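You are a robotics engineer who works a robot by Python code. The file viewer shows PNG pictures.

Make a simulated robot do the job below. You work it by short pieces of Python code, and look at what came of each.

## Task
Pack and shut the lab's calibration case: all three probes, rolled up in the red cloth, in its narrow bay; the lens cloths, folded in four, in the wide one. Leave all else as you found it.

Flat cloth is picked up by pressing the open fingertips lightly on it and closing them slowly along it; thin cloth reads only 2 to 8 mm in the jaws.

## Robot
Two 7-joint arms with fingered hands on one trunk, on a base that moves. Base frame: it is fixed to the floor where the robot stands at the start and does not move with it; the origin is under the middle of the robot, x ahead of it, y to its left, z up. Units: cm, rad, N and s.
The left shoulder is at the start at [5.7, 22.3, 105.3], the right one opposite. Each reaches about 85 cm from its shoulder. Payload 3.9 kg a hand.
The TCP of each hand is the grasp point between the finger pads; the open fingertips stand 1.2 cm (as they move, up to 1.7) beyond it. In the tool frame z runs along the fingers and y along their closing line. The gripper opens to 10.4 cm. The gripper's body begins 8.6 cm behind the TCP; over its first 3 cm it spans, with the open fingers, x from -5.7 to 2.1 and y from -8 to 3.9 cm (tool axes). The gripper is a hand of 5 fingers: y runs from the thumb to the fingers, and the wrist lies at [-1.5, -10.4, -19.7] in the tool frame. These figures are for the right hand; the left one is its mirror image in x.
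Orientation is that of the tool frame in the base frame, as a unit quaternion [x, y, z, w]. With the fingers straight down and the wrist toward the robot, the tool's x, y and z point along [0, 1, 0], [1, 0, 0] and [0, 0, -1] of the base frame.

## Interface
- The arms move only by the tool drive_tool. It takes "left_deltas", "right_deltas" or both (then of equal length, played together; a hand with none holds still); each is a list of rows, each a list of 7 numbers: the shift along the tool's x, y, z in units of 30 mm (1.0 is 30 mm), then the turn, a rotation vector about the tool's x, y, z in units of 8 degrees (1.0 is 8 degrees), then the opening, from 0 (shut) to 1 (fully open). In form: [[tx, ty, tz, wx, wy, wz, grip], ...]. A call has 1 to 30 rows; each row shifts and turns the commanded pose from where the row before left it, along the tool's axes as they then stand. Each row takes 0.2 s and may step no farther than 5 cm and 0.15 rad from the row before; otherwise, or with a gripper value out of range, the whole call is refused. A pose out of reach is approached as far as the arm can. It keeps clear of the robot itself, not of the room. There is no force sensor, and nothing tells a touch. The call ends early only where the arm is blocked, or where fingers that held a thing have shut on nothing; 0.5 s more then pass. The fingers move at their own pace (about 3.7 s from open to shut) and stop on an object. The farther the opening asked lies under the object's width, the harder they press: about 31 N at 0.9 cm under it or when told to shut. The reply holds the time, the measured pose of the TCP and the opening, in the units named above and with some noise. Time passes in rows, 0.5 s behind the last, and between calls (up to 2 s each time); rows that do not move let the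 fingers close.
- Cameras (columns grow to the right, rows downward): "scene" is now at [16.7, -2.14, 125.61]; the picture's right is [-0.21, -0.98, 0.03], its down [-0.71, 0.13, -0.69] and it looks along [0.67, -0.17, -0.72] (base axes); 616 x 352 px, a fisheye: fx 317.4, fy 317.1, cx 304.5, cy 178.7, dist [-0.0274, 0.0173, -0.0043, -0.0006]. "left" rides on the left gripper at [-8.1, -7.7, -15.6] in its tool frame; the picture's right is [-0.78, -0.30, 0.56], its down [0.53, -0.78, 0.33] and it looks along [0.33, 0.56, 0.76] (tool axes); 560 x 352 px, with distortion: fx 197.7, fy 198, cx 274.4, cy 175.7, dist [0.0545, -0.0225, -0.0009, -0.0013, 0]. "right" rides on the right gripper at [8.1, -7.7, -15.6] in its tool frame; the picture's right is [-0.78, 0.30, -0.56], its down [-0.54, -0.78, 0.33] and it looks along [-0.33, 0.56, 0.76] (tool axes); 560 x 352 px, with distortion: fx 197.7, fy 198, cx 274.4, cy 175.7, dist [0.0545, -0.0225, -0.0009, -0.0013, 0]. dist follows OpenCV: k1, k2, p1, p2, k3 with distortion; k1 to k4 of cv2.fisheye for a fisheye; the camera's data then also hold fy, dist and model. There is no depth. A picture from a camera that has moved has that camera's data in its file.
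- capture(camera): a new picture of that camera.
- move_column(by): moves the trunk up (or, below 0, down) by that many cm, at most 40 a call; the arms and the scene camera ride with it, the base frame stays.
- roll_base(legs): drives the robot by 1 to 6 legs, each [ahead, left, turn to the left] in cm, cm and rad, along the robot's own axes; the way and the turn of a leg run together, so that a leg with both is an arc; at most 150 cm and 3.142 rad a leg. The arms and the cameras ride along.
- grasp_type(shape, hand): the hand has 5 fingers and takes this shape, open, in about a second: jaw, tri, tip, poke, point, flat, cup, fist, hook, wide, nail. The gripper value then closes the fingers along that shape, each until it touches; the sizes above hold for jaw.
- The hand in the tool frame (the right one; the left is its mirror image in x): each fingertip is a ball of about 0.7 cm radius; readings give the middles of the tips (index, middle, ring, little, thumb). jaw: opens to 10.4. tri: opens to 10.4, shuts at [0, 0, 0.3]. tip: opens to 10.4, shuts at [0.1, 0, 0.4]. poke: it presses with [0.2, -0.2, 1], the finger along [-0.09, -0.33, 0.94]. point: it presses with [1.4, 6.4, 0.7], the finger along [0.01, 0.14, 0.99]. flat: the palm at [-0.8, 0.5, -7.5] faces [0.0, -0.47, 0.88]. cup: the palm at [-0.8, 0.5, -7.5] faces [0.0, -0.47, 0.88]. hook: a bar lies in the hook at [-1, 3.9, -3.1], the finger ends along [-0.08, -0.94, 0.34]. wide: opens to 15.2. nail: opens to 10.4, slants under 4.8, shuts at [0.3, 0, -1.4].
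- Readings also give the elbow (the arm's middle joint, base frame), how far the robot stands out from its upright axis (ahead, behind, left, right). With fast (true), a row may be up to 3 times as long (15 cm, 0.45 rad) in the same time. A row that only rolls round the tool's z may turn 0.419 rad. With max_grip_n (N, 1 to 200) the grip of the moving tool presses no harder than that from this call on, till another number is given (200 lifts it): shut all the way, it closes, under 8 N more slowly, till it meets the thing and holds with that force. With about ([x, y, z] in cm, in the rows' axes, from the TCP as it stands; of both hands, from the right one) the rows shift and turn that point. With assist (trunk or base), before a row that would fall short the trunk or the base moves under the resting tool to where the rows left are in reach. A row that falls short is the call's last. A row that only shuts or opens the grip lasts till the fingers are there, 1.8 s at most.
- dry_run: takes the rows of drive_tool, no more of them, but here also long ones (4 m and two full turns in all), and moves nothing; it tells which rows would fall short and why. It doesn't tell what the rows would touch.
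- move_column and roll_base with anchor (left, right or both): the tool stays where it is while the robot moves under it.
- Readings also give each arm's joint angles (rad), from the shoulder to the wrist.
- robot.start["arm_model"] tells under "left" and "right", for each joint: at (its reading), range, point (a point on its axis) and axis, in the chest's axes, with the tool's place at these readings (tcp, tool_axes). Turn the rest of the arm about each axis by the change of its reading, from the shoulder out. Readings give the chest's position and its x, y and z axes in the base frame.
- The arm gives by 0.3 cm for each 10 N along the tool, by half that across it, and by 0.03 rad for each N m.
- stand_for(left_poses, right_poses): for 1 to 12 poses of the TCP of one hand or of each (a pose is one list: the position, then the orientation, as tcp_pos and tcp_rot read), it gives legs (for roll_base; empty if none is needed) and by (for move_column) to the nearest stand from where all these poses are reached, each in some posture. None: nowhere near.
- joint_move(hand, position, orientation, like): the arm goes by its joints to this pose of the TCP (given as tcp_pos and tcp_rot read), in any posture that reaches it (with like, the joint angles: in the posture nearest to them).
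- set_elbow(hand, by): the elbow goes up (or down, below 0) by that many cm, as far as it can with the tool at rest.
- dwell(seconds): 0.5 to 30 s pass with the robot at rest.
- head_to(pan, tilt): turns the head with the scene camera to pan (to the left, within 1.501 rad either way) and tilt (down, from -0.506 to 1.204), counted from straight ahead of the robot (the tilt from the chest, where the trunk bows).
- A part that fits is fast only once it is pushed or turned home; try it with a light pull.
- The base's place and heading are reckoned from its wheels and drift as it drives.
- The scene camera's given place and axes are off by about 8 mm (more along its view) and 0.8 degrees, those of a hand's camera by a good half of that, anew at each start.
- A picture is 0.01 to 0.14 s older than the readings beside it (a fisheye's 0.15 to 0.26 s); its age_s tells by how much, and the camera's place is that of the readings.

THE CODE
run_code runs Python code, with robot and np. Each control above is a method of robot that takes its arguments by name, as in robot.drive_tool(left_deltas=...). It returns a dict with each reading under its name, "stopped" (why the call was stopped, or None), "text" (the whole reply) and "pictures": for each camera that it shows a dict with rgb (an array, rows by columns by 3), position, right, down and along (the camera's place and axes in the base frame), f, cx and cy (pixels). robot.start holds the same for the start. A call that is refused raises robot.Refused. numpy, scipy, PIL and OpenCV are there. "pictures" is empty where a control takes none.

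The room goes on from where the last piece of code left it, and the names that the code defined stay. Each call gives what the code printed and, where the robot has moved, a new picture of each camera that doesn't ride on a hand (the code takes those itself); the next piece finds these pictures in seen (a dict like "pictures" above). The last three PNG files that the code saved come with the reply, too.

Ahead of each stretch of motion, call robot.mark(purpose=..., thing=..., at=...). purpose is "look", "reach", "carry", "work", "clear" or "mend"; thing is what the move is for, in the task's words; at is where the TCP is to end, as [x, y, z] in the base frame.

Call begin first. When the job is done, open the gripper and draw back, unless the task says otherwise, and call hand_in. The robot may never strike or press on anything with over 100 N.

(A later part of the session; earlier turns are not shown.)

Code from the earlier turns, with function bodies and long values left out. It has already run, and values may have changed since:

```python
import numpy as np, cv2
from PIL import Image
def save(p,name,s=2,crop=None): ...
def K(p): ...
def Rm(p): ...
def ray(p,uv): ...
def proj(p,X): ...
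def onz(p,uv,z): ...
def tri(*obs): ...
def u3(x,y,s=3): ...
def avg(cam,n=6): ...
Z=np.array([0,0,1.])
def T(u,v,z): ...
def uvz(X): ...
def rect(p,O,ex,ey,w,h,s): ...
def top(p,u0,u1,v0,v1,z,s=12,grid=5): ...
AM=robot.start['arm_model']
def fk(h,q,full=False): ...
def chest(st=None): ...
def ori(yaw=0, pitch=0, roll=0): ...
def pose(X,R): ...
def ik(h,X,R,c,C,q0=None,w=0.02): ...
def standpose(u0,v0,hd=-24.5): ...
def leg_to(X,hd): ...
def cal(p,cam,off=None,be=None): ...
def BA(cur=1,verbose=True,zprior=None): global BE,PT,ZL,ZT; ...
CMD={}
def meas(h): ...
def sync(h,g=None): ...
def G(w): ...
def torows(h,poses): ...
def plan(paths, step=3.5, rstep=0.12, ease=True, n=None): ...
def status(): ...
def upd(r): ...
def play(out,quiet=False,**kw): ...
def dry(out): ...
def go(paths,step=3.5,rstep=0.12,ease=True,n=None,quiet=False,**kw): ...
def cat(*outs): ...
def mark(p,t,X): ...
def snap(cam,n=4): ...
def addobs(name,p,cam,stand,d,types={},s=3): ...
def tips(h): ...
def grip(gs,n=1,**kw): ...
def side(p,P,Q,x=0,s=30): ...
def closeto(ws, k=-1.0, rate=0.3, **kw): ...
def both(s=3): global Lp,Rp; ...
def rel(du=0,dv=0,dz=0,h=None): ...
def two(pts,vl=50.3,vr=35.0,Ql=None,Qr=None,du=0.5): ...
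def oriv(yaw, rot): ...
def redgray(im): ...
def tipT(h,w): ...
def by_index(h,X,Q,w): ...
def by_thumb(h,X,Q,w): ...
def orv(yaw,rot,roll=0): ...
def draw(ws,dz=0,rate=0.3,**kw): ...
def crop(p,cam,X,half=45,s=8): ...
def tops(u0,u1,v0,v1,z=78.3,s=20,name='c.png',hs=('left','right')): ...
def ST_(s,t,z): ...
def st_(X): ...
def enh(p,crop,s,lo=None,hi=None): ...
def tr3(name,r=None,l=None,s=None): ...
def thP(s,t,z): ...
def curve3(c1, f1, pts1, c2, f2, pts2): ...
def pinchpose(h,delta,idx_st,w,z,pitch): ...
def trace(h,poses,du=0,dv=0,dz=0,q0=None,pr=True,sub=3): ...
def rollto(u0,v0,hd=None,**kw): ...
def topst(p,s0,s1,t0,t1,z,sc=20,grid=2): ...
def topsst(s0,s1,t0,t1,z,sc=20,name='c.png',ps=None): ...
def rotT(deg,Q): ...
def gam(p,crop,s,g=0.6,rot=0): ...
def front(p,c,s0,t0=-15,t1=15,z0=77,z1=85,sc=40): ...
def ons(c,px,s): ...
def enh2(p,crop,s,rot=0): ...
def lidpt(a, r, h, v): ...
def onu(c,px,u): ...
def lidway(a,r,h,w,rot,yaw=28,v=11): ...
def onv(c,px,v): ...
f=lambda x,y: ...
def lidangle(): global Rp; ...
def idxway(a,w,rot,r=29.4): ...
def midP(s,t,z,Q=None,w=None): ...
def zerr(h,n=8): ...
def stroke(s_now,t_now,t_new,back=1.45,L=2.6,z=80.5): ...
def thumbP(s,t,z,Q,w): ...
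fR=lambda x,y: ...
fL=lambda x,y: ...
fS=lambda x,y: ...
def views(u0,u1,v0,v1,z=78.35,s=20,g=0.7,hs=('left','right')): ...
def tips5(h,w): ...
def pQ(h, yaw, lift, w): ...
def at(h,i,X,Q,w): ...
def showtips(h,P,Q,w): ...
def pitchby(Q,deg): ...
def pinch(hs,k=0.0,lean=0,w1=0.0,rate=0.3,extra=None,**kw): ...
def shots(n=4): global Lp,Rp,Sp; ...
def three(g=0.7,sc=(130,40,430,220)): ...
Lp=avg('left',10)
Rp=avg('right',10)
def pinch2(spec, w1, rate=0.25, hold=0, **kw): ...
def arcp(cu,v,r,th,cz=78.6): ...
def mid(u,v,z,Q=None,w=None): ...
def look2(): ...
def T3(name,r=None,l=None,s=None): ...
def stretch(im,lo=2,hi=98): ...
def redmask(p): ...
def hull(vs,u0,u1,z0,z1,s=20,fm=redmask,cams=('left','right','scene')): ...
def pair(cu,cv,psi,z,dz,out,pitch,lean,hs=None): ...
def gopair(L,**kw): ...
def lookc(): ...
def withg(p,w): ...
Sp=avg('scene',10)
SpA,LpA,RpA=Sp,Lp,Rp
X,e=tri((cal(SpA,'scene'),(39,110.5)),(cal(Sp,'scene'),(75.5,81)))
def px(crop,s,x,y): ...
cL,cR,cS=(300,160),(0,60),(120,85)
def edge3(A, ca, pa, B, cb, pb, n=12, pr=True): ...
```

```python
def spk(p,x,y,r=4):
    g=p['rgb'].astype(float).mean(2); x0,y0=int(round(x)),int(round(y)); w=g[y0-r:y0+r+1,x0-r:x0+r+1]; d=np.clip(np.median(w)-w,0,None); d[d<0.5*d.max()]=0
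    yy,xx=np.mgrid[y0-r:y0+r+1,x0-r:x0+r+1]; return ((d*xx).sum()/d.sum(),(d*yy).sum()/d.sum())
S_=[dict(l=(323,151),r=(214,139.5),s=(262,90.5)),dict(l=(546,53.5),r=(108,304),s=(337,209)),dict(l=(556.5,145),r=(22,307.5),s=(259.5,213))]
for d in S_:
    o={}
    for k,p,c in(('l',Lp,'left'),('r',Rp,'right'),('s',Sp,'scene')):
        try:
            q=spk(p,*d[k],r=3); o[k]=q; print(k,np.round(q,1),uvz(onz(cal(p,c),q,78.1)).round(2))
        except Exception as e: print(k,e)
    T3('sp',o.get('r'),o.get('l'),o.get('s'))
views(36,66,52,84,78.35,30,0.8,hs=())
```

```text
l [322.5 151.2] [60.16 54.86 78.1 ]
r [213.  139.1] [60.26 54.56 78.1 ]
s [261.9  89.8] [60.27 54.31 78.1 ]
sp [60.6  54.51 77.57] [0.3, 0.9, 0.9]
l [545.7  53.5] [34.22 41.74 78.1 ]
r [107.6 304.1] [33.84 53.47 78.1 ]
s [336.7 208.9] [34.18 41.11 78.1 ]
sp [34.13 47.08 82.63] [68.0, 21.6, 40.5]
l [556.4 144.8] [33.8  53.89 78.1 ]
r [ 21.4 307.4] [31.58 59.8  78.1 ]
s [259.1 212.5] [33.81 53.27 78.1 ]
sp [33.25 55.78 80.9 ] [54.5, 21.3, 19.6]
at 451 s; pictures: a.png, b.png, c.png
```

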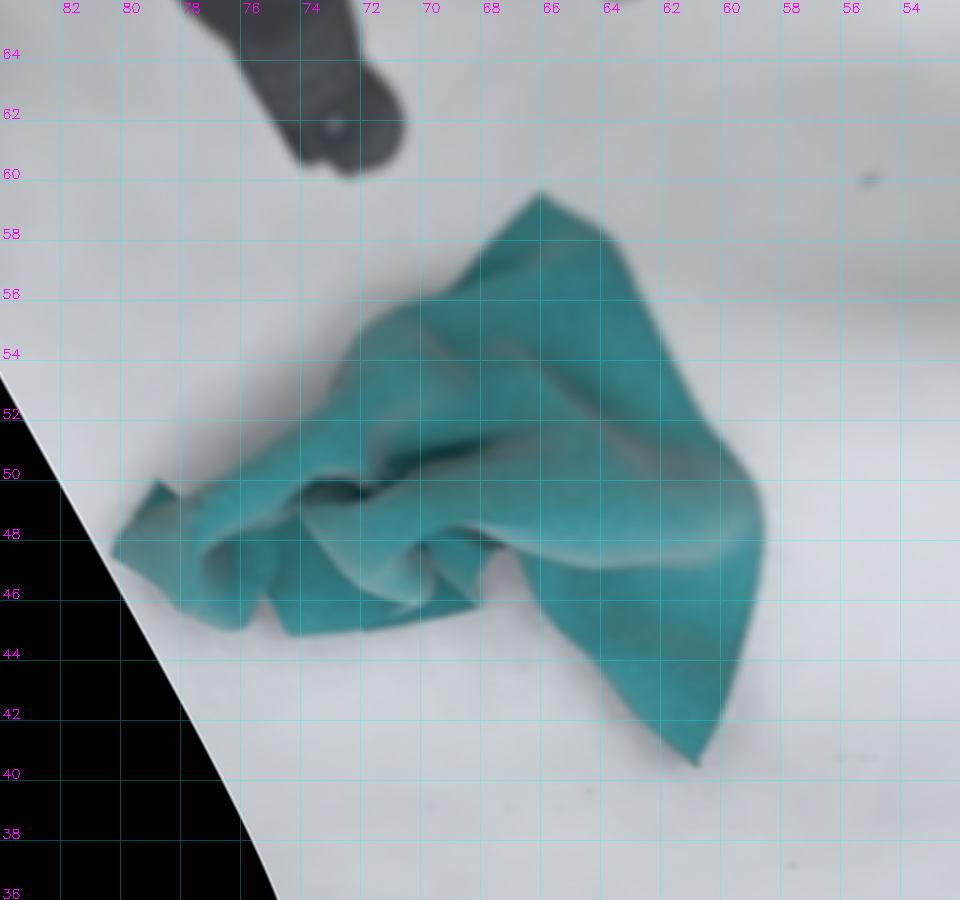

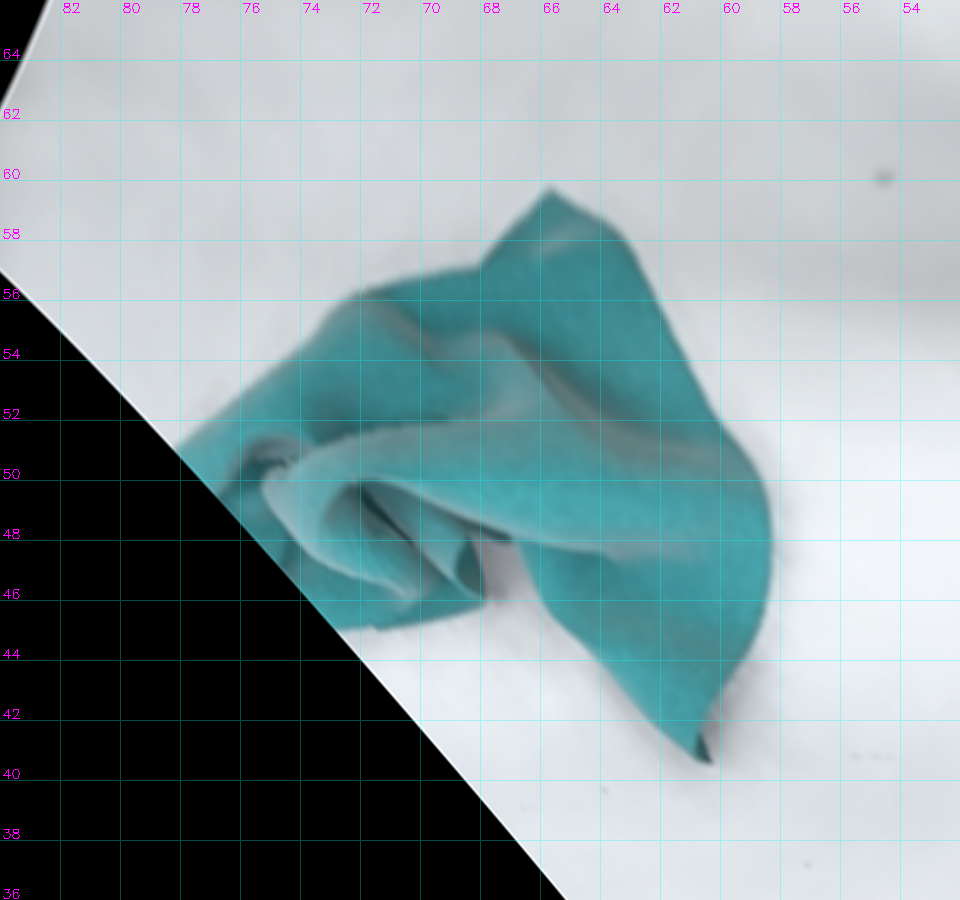

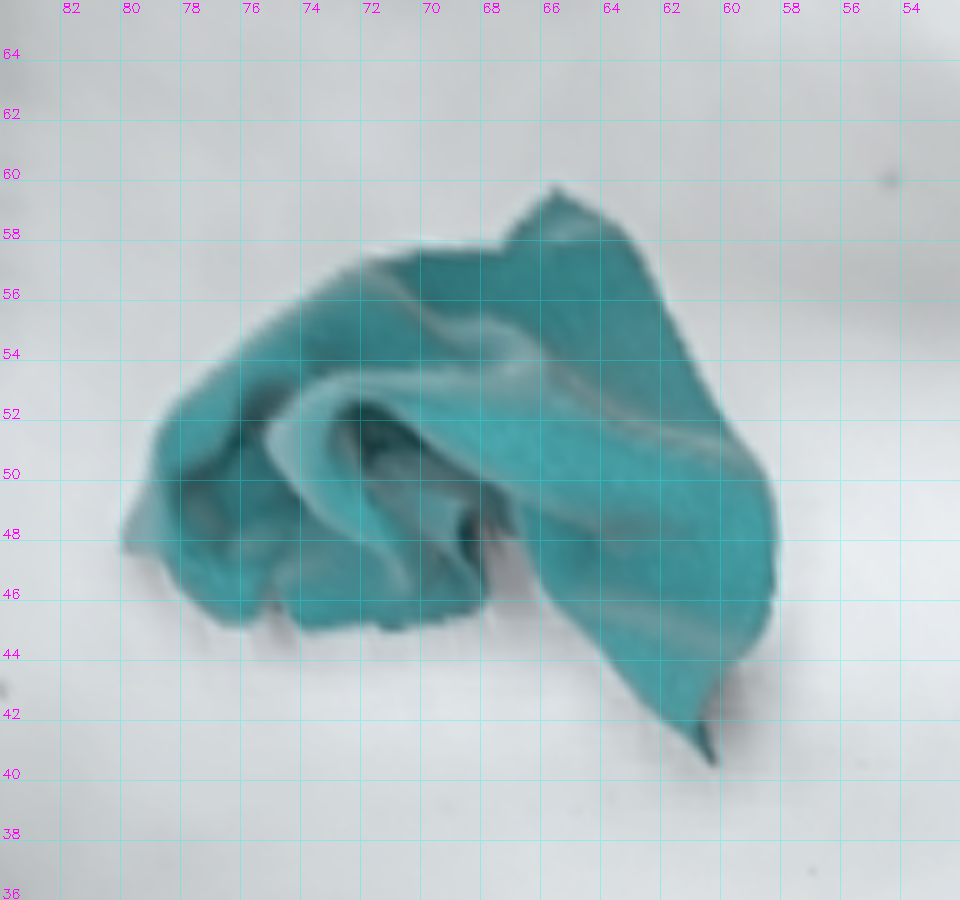

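```python
ADJ={'left':np.zeros(3),'right':np.zeros(3),'scene':np.zeros(3)}
_cal0=globals().get('_cal0',cal)
def cal(p,cam,off=None,be=None):
    q=_cal0(p,cam,off,be); q['position']=q['position']+ADJ[cam]; return q
ADJ['left']=T(0.08,-0.36,0); ADJ['scene']=T(0,0.22,0)
tN=T3('N',px(cR,6,543,962),px(cL,6,1017,229),px(cS,8,808,727))
tF=T3('F',px(cR,6,910,235),px(cL,6,70,300),px(cS,8,712,78))
LN=[px(cL,6,*q) for q in[(1000,224),(900,180),(780,140),(650,100),(540,86)]]
print('L-S'); edge3(Lp,'left',LN,Sp,'scene',[px(cS,8,*q) for q in[(785,690),(795,660),(825,605),(870,570),(915,520),(935,450),(938,385)]],8)
print('L-R'); edge3(Lp,'left',LN,Rp,'right',[px(cR,6,*q) for q in[(525,935),(565,908),(620,878),(740,838),(840,778),(915,705),(942,640)]],8)
print('left edge L-S'); edge3(Lp,'left',[px(cL,6,*q) for q in[(1000,240),(880,318),(760,365),(690,410),(620,432),(545,436)]],Sp,'scene',[px(cS,8,*q) for q in[(785,695),(720,650),(660,570),(605,510),(585,440)]],8)
Image.fromarray(gam(Lp,(420,165,480,235),14,0.9)).save('a.png')
Image.fromarray(gam(Rp,(65,165,145,230),14,0.9)).save('b.png')
Image.fromarray(gam(Sp,(190,135,245,182),18,0.9)).save('c.png')
```

```text
N [40.54 60.39 78.28] [0.9, 0.4, 0.3]
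F [59.7  65.65 78.31] [0.2, 0.3, 0.1]
L-S
    [40.9 60.7 79.5] [0.0, 0.0] 0.02
    [41.8 60.3 79.7] [0.1, 0.0] 0.15
    [42.7 59.9 79.7] [0.0, 0.0] 0.28
    [43.8 59.4 79.1] [0.1, 0.0] 0.4
    [44.9 58.9 78.6] [0.0, 0.0] 0.53
    [46.1 58.5 78.4] [0.0, 0.0] 0.67
    [47.4 58.3 78.5] [0.0, 0.0] 0.81
    [48.8 58.3 78.8] [0.0, 0.0] 0.97
L-R
    [40.9 60.6 79.4] [0.1, 0.1] 0.01
    [41.8 60.3 79.6] [0.1, 0.1] 0.14
    [42.7 59.8 79.4] [0.0, 0.0] 0.28
    [43.8 59.3 78.8] [0.1, 0.1] 0.41
    [44.9 58.9 78.5] [0.0, 0.0] 0.54
    [46.1 58.5 78.4] [0.0, 0.0] 0.66
    [47.4 58.3 78.5] [0.1, 0.1] 0.78
    [48.8 58.3 78.8] [0.1, 0.1] 0.9
left edge L-S
    [40.9 61.  79.5] [0.0, 0.0] 0.05
    [41.6 61.8 79. ] [0.0, 0.0] 0.14
    [42.4 62.7 79. ] [0.0, 0.0] 0.29
    [43.4 63.6 80.1] [0.0, 0.0] 0.53
    [44.3 64.2 78.7] [0.0, 0.0] 0.54
    [45.2 65.4 79.8] [0.2, 0.1] 0.78
    [46.4 66.  78.8] [0.0, 0.0] 0.83
    [47.6 66.5 79.2] [0.0, 0.0] 0.99
at 451 s; pictures: a.png, b.png, c.png
```

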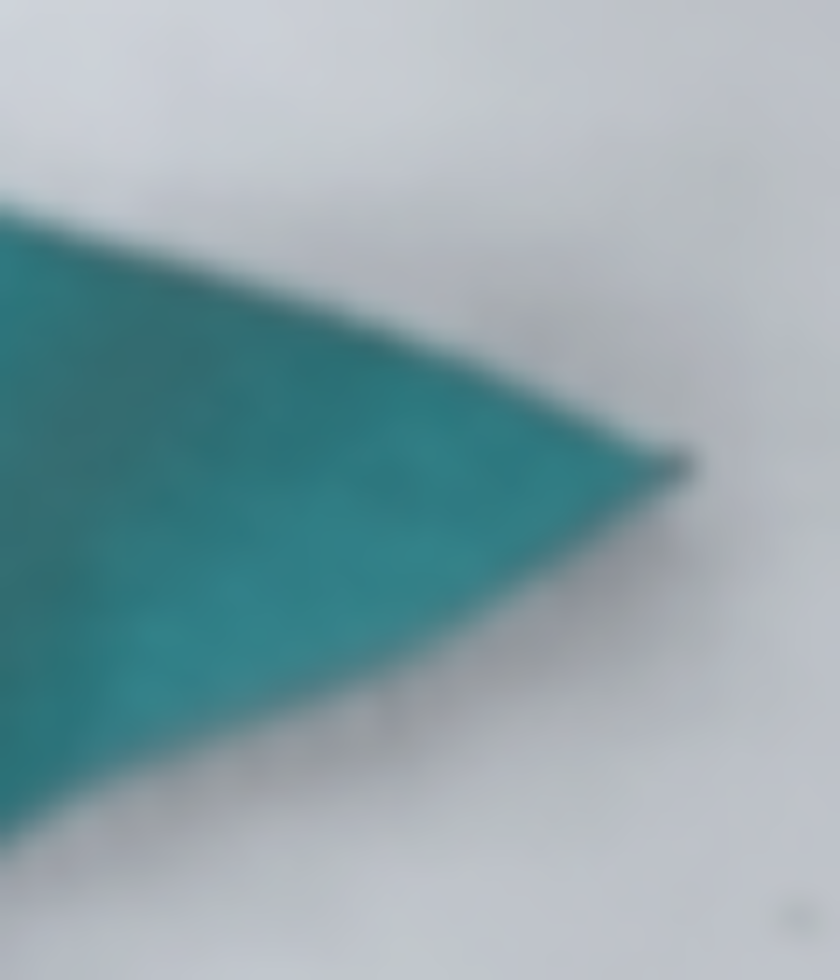

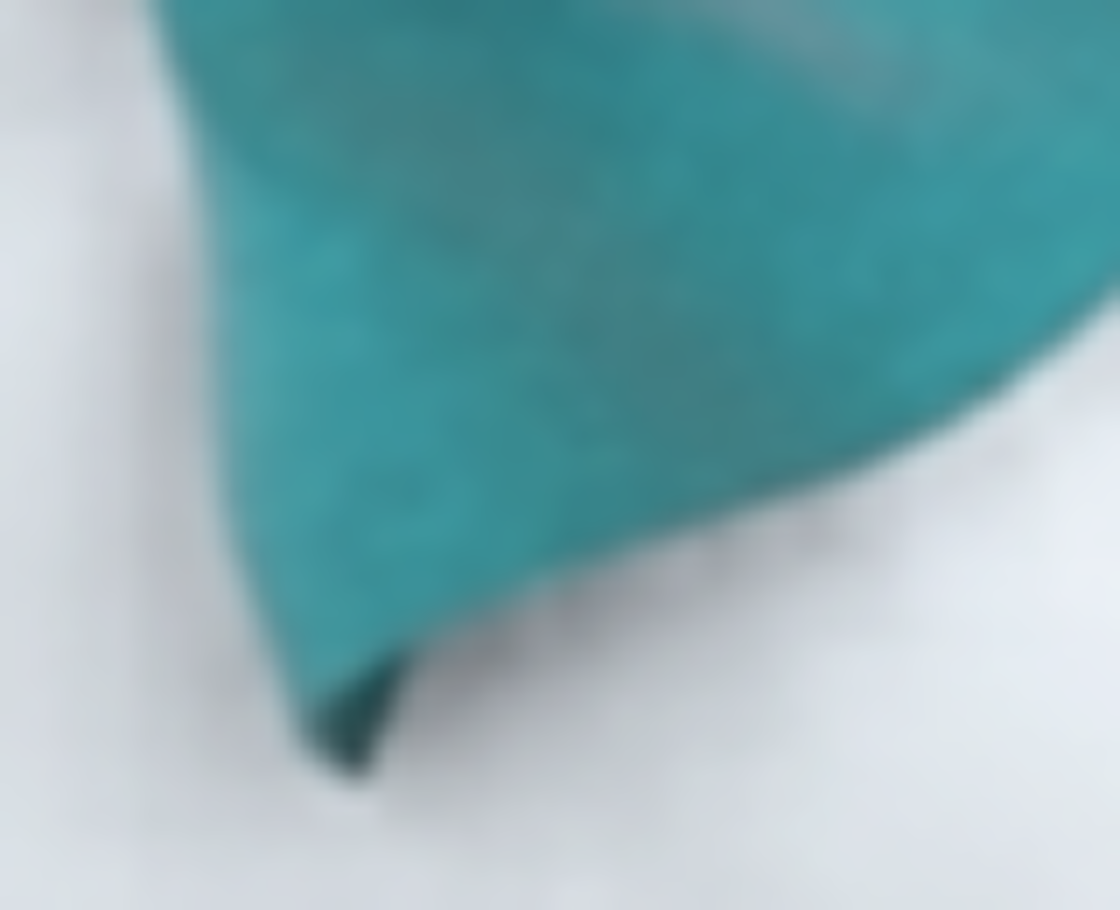

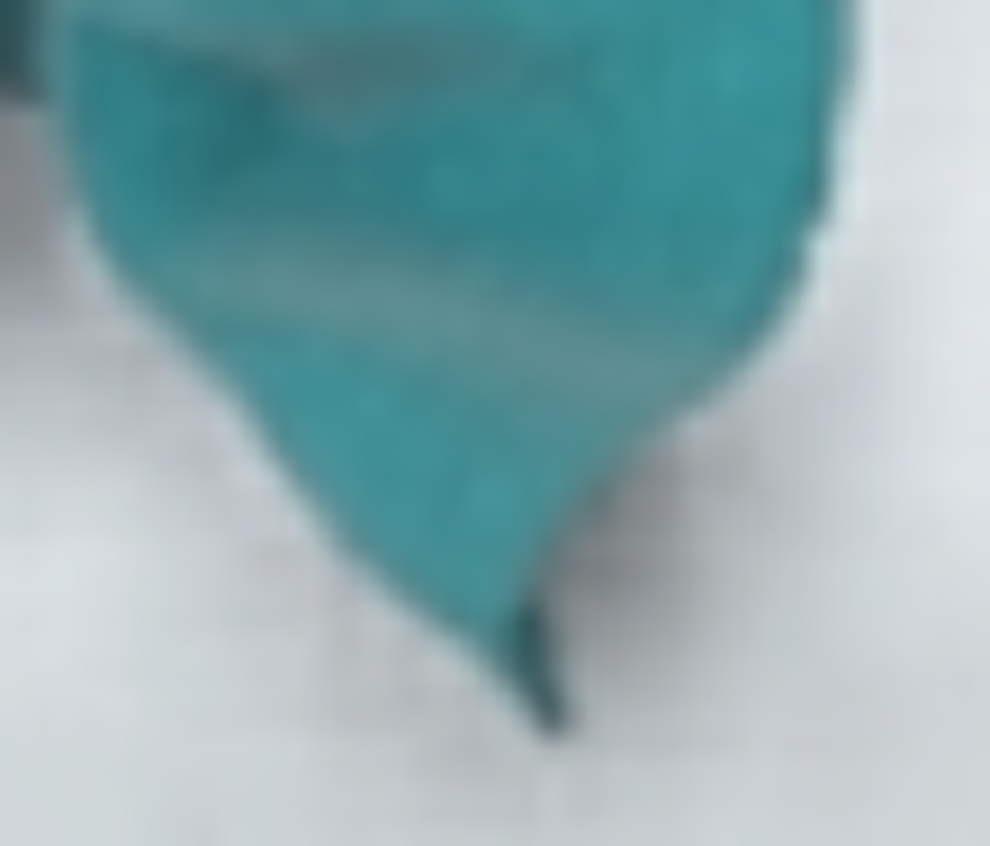

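```python
c_now,C_now=chest()
wL,wR=3.2,4.0
QL=pQ('left',-86,4,wL); QR=pQ('right',97,4,wR)
PL=at('left',4,T(55.9,67.4,78.58),QL,wL); PR=at('right',4,T(42.7,58.3,78.85),QR,wR)
showtips('left',PL,QL,wL); showtips('right',PR,QR,wR)
print(trace('left',[(CMD['left'][0],CMD['left'][1]),(PL+Z*3,QL),(PL,QL),(T(58,55,101),ori(-100)),(T(58,42,101),ori(-100)),(T(58,53,88),ori(-100)),(T(58,44,79.5),ori(-110))]))
print(trace('right',[(CMD['right'][0],CMD['right'][1]),(PR+Z*3,QR),(PR,QR),(T(42,53,101),ori(110)),(T(42,40,101),ori(110)),(T(42,51,88),ori(110)),(T(42,42,79.5),ori(120))]))
print(np.array(AM['right']['range']).round(2).T); print(np.array(AM['left']['range']).round(2).T)
```

```text
left [56.05 65.04 78.94] [[55.6, 62.7, 78.6], [57.3, 62.8, 78.7], [58.9, 62.9, 79.2], [60.3, 62.8, 80.5], [55.9, 67.4, 78.6]]
right [42.34 61.05 79.21] [[41.4, 63.7, 78.8], [43.1, 63.9, 79.0], [44.7, 64.1, 79.4], [46.1, 64.5, 80.8], [42.7, 58.3, 78.8]]
   left [55. 68. 94.] [ 1.65  0.96 -1.18  1.68  1.66 -1.25 -0.16] err 0.00
   left [56. 65. 82.] [ 1.41  0.81 -1.18  1.44  1.84 -1.24 -1.  ] err 0.00
   left [56. 65. 79.] [ 1.36  0.8  -1.19  1.43  1.83 -1.19 -1.04] err 0.00
   left [ 58.  55. 101.] [ 1.82  0.38 -1.16  0.99  1.97 -1.67 -1.  ] err 0.00
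   left [ 58.  42. 101.] [ 1.86  0.07 -1.19  0.8   1.93 -1.57 -0.93] err 0.00
   left [58. 53. 88.] [ 1.6   0.41 -1.22  1.12  1.89 -1.46 -1.05] err 0.00
   left [58. 44. 80.] [ 1.51  0.13 -1.28  0.84  1.85 -1.41 -1.28] err 0.00
(np.float64(0.0), np.float64(0.34))
   right [46. 46. 94.] [ 1.97  0.35 -1.53  2.02  1.18 -1.64  1.65] err 0.00
   right [42. 61. 82.] [ 1.59  0.17 -1.51  1.64  1.54 -0.94 -0.29] err 0.01
   right [42. 61. 79.] [ 1.54  0.17 -1.55  1.62  1.5  -0.9  -0.31] err 0.00
   right [ 42.  53. 101.] [ 1.84  0.27 -1.22  1.55  2.02 -1.4  -0.56] err 0.00
   right [ 42.  40. 101.] [ 1.78  0.61 -1.14  1.72  2.12 -1.52 -0.68] err 0.00
   right [42. 51. 88.] [ 1.6   0.38 -1.33  1.7   1.85 -1.25 -0.64] err 0.00
   right [42. 42. 80.] [ 1.43  0.58 -1.35  1.73  1.87 -1.3  -1.04] err 0.00
(np.float64(0.01), np.float64(0.37))
[[-1.15 -0.4  -2.57  0.03 -2.86 -2.01 -3.  ]
 [ 2.97  2.57  2.57  2.51  2.86  2.01  3.  ]]
[[-1.15 -0.4  -2.57  0.03 -2.86 -2.01 -3.  ]
 [ 2.97  2.57  2.57  2.51  2.86  2.01  3.  ]]
at 451 s; pictures: none, as the robot has not moved
```

```python
mark('reach','teal lens cloth',PR)
ok=go({'left':[(T(56.5,66.5,89),ori(-78),G(wL)),(PL+Z*2.2,QL,G(wL))],'right':[(T(43,54.5,88),ori(60),G(wR)),(PR+Z*2.2,QR,G(wR))]},step=3.5,rstep=0.14)
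shots(6)
views(36,66,52,80,78.35,30,0.8)
```

```text
left at [56.03 65.05 81.17] err [-0.02  0.02  0.03] rot [-0.2  0.2  0. ] w 3.3 q [ 1.4   0.81 -1.18  1.45  1.84 -1.23 -1.01] elb [29. 91. 98.]
right at [42.29 61.08 81.39] err [-0.05  0.03 -0.02] rot [-0.2 -0.2 -0.1] w 3.98 q [ 1.61  0.17 -1.56  1.65  1.55 -0.9  -0.28] elb [ 38.  20. 101.]
chest [  2.44  46.22 105.85] clock 454.2
at 454 s; pictures: scene, a.png, b.png, c.png
```

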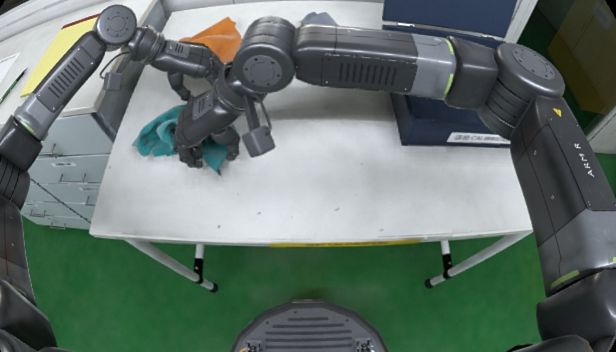

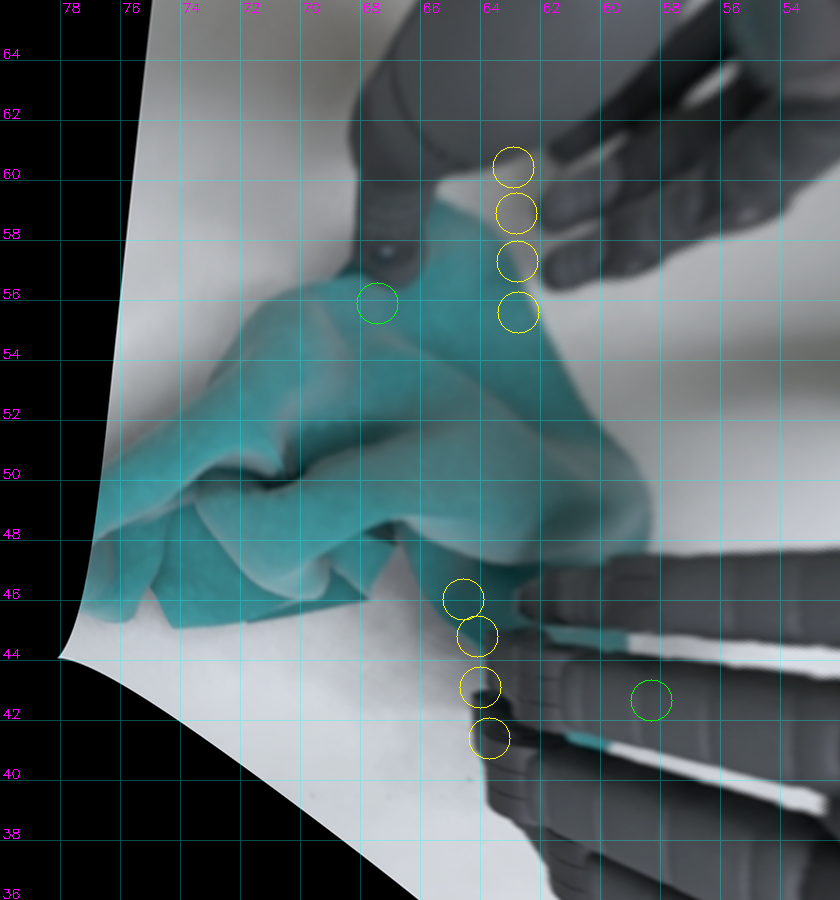

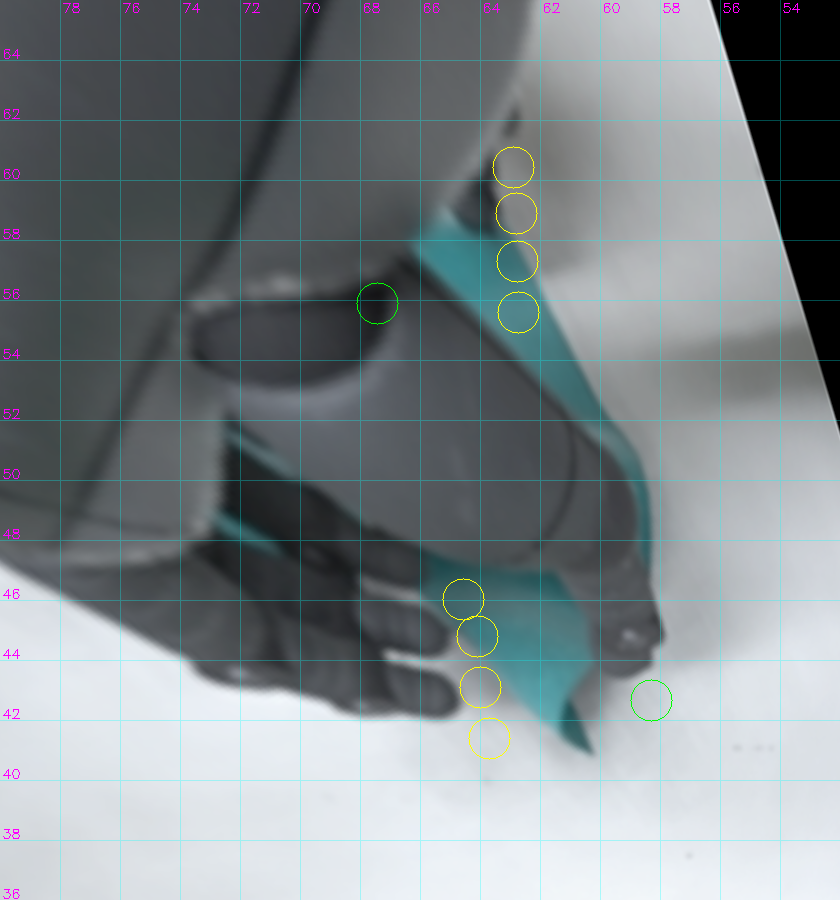

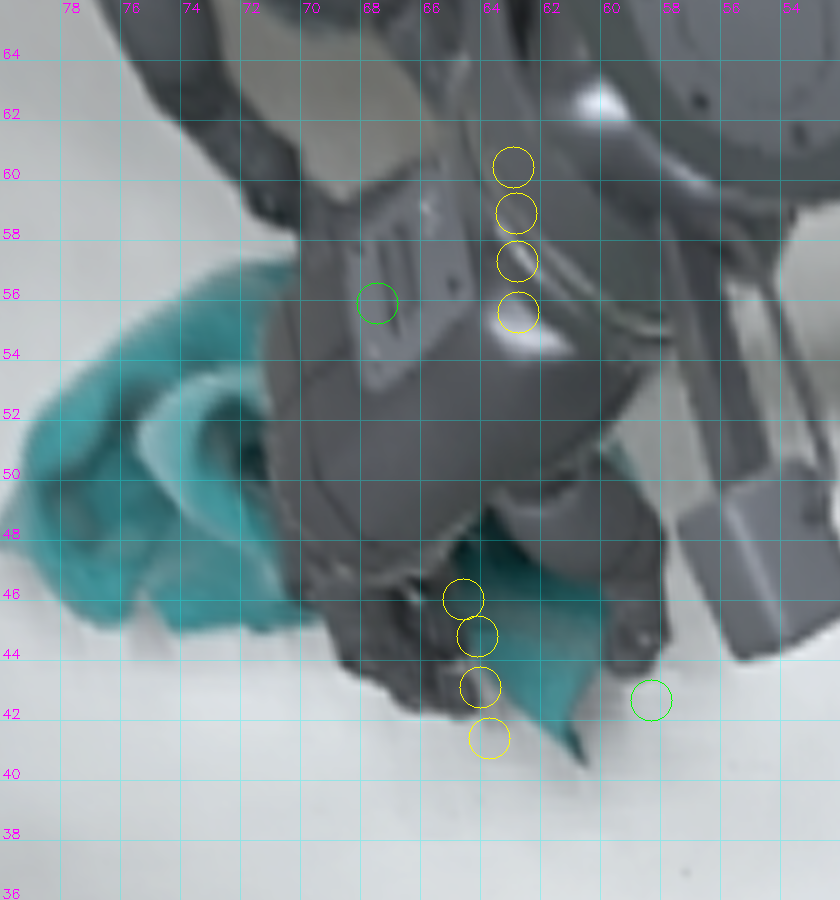

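```python
PL2=PL+T(-0.3,0.2,0); PR2=PR+T(0.4,0.1,0)
go({'left':[(PL2,QL,None)],'right':[(PR2,QR,None)]},n=3,quiet=True)
# close both with their own start widths
def pinchN(spec,n=None,rate=0.25,hold=1,**kw):
    # spec {hand:(k,w1,dz)}
    n=n or max(int(np.ceil(abs(CMD[h][2]*10.4-s[1])/rate)) for h,s in spec.items()); out={}
    for h,(k,w1,dz) in spec.items():
        p,R,g=CMD[h]; w0=g*10.4; y=R[:,1].copy(); y[2]=0; y/=np.linalg.norm(y)
        rows=[(p+y*(w0-(w0+(w1-w0)*i/n))/2*k+Z*dz*i/n,R,G(w0+(w1-w0)*i/n)) for i in range(1,n+1)]
        out[h]=rows+[rows[-1]]*hold
    return play(out,**kw)
print(G(0),G(4))
pinchN({'left':(0,0,0),'right':(0.3,0,0)},max_grip_n=15)
shots(4); three(0.8,(150,70,300,190))
```

```text
0.0 0.3846153846153846
left at [55.78 65.25 79.24] err [0.04 0.01 0.3 ] rot [-0.2 -0.1  0.1] w 0.51 q [ 1.35  0.82 -1.18  1.45  1.83 -1.19 -1.03] elb [28. 91. 97.]
right at [42.59 61.8  79.26] err [-0.08  0.05  0.05] rot [-0.2 -0.2 -0.1] w 0.82 q [ 1.59  0.14 -1.59  1.6   1.53 -0.86 -0.3 ] elb [ 38.  21. 100.]
chest [  2.37  46.23 105.89] clock 459.8
at 460 s; pictures: scene, a.png, b.png, c.png
```

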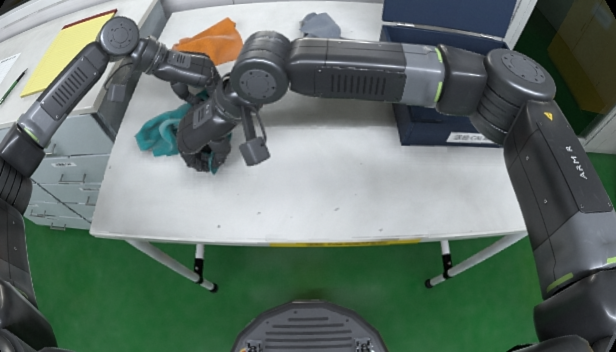

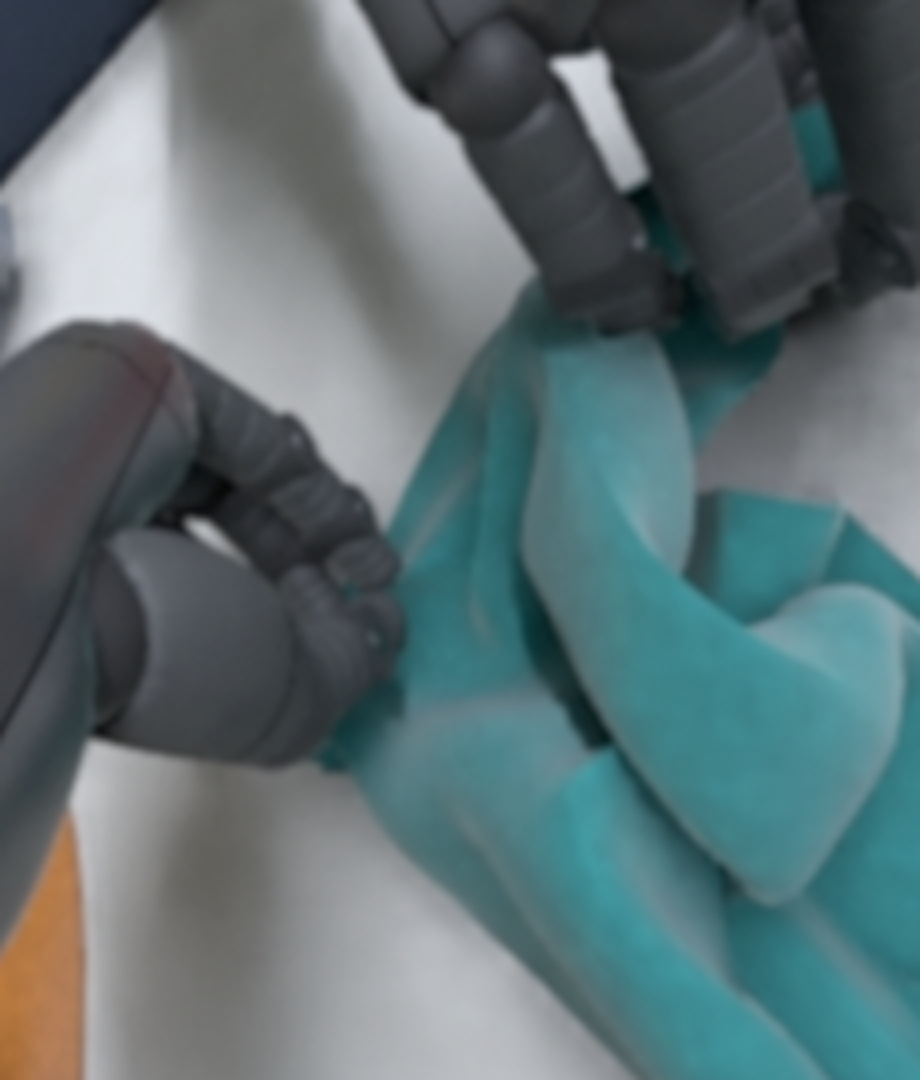

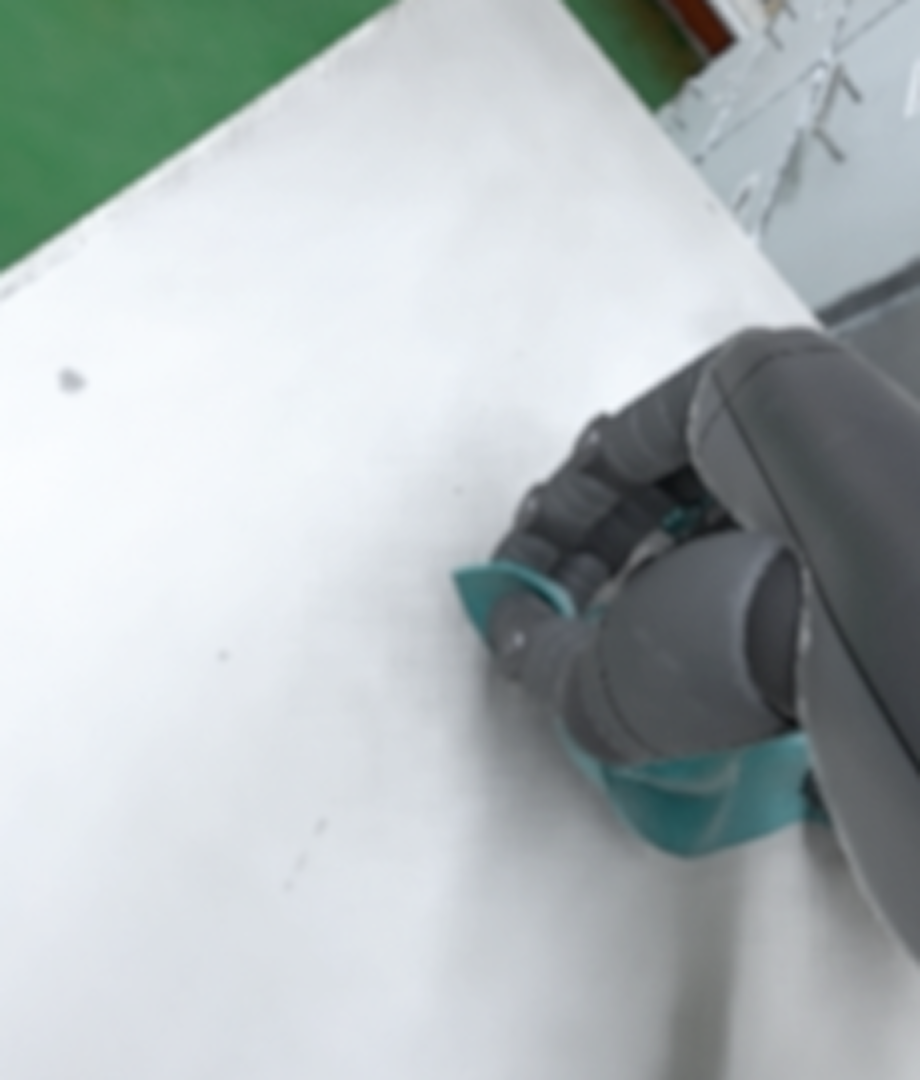

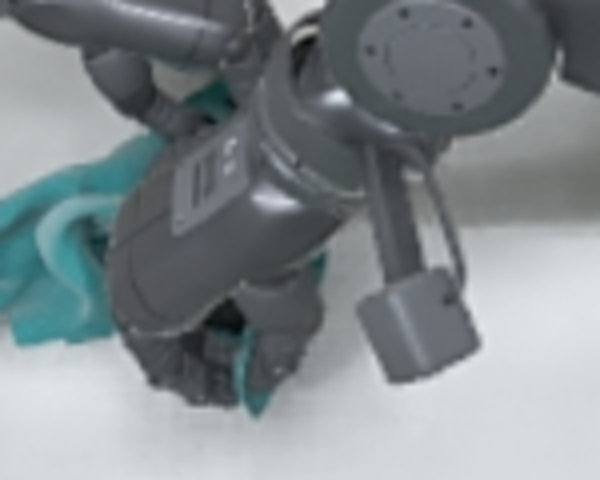

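```python
mark('work','teal lens cloth (fold)',rel(-0.5,-2,5,'right'))
go({'left':[(rel(0.3,-1.5,5,'left'),None,None)],'right':[(rel(-0.3,-1.5,5,'right'),None,None)]},step=1.5)
shots(4); three(0.8,(130,60,300,190))
```

```text
left at [56.01 63.8  83.95] err [-0.04  0.06  0.01] rot [-0.1  0.   0.1] w 0.49 q [ 1.43  0.79 -1.15  1.47  1.83 -1.26 -0.94] elb [30. 90. 99.]
right at [42.35 60.34 84.22] err [-0.02  0.09  0.01] rot [-0.2 -0.2 -0.2] w 0.77 q [ 1.66  0.19 -1.52  1.67  1.59 -0.94 -0.27] elb [ 39.  19. 103.]
chest [  2.43  46.23 105.89] clock 461.4
at 461 s; pictures: scene, a.png, b.png, c.png
```

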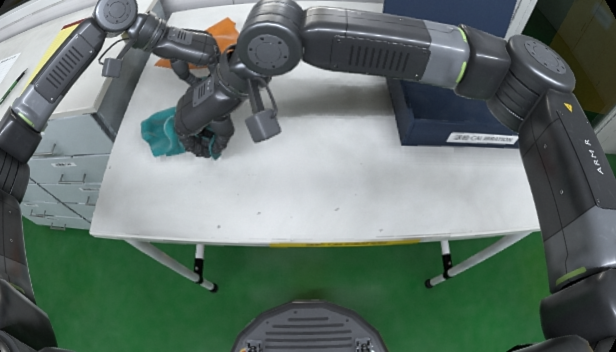

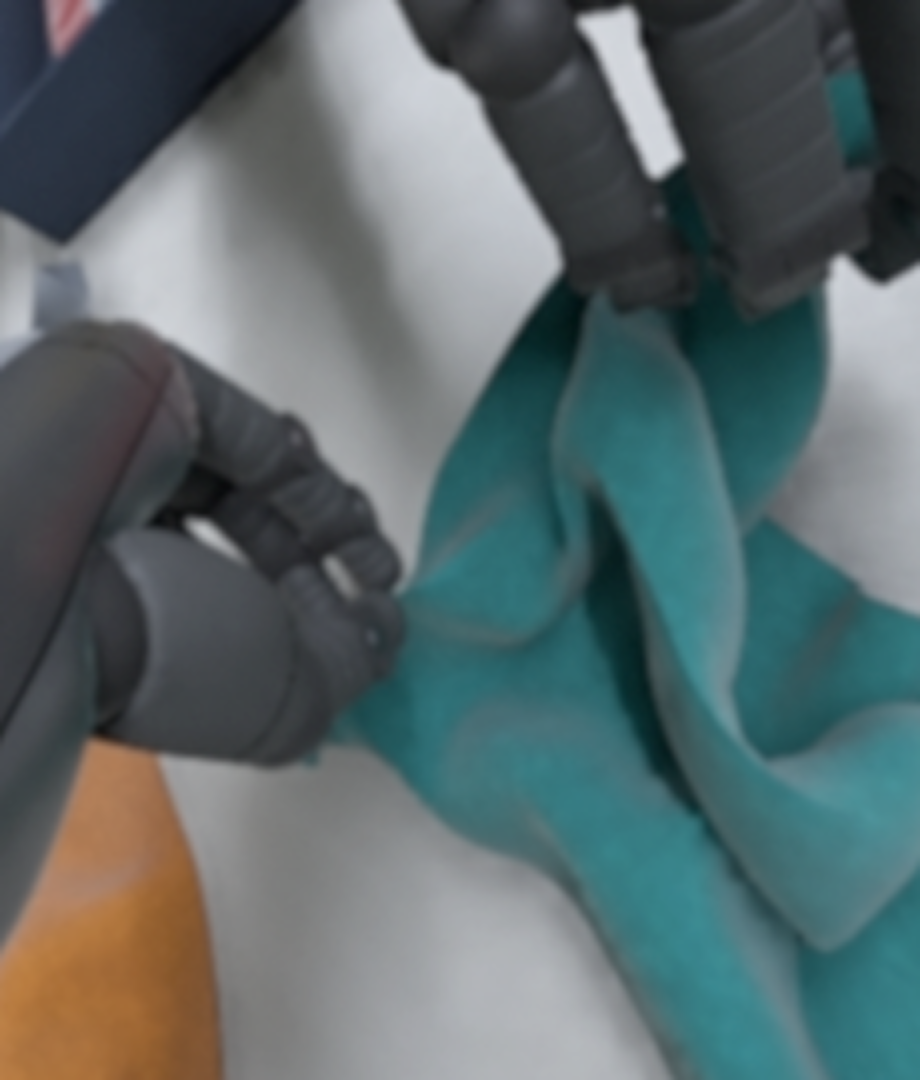

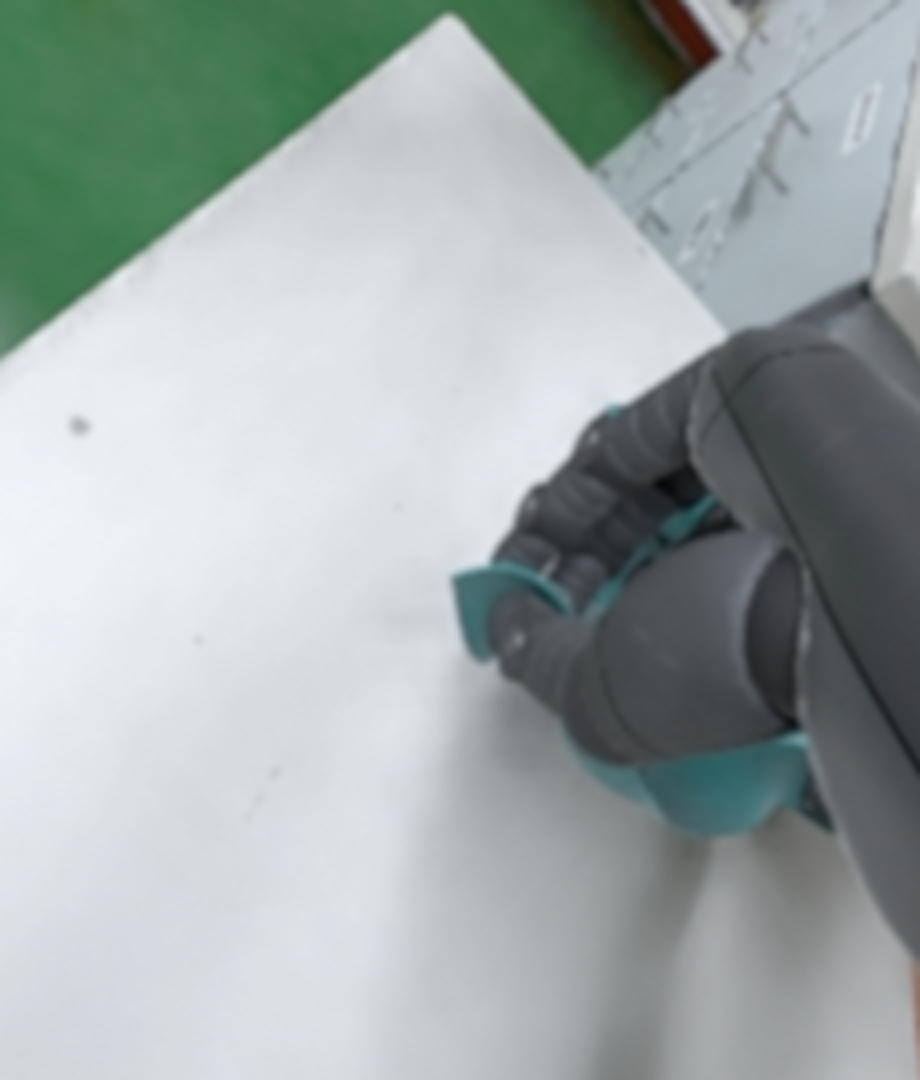

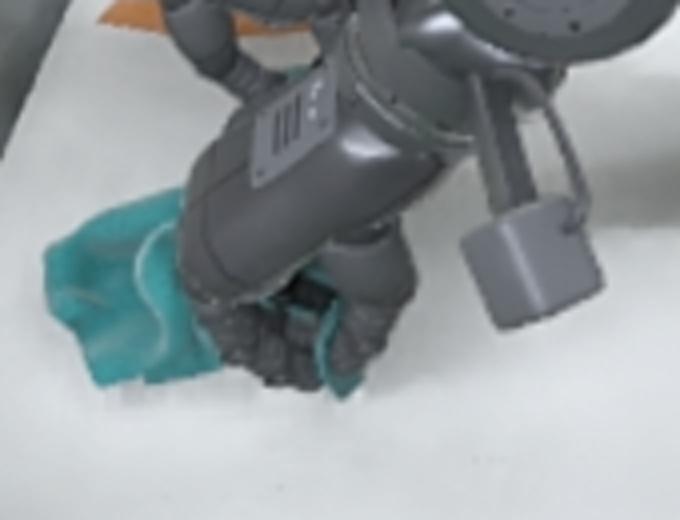

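```python
def pr2(C,psi,z,sep,yl,yr,dz=0,pl=0,pr=0,rl=0,rr=0):
    # left hand lies along +psi from the centre C=(u,v)
    a=np.array([np.cos(np.radians(psi)),np.sin(np.radians(psi))]); C=np.array(C,float)
    return {'left':(T(*(C+a*sep/2),z+dz),ori(yl,pl,rl),None),'right':(T(*(C-a*sep/2),z),ori(yr,pr,rr),None)}
L=[pr2((50,57),17,94,14.8,-93,110),pr2((53,43),25,101.5,15.6,-105,130)]
c_now,C_now=chest()
for h in('left','right'): print(trace(h,[(CMD[h][0],CMD[h][1])]+[p[h][:2] for p in L]))
gopair(L,step=2.8)
shots(4); save(Sp,'a.png',2); save(Lp,'b.png',2); save(Rp,'c.png',2)
```

```text
left [56. 64. 84.] [ 1.43  0.78 -1.16  1.46  1.83 -1.26 -0.95] err 0.00
   left [57. 59. 94.] [ 1.66  0.57 -1.15  1.24  1.91 -1.53 -0.91] err 0.00
   left [ 60.  46. 102.] [ 1.89  0.05 -1.16  0.59  1.93 -1.71 -1.15] err 0.00
(np.float64(0.0), np.float64(0.3))
   right [42. 60. 84.] [ 1.65  0.2  -1.52  1.67  1.6  -0.94 -0.29] err 0.00
   right [43. 55. 94.] [ 1.75  0.25 -1.33  1.56  1.95 -1.28 -0.62] err 0.00
   right [ 46.  40. 102.] [ 1.82  0.45 -1.18  1.39  2.2  -1.77 -1.11] err 0.00
(np.float64(0.0), np.float64(0.24))
left at [ 60.06  46.2  101.53] err [-0.01 -0.1   0.03] rot [ 0.1 -0.1  0.2] w 0.49 q [ 1.89  0.07 -1.16  0.63  1.94 -1.7  -1.13] elb [ 38.  69. 111.]
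right at [ 45.89  39.85 101.52] err [-0.04  0.14  0.02] rot [-0.2  0.   0. ] w 0.77 q [ 1.82  0.45 -1.19  1.4   2.21 -1.76 -1.1 ] elb [ 36.  11. 109.]
chest [  2.47  46.04 105.95] clock 465.2
at 466 s; pictures: scene, a.png, b.png, c.png
```

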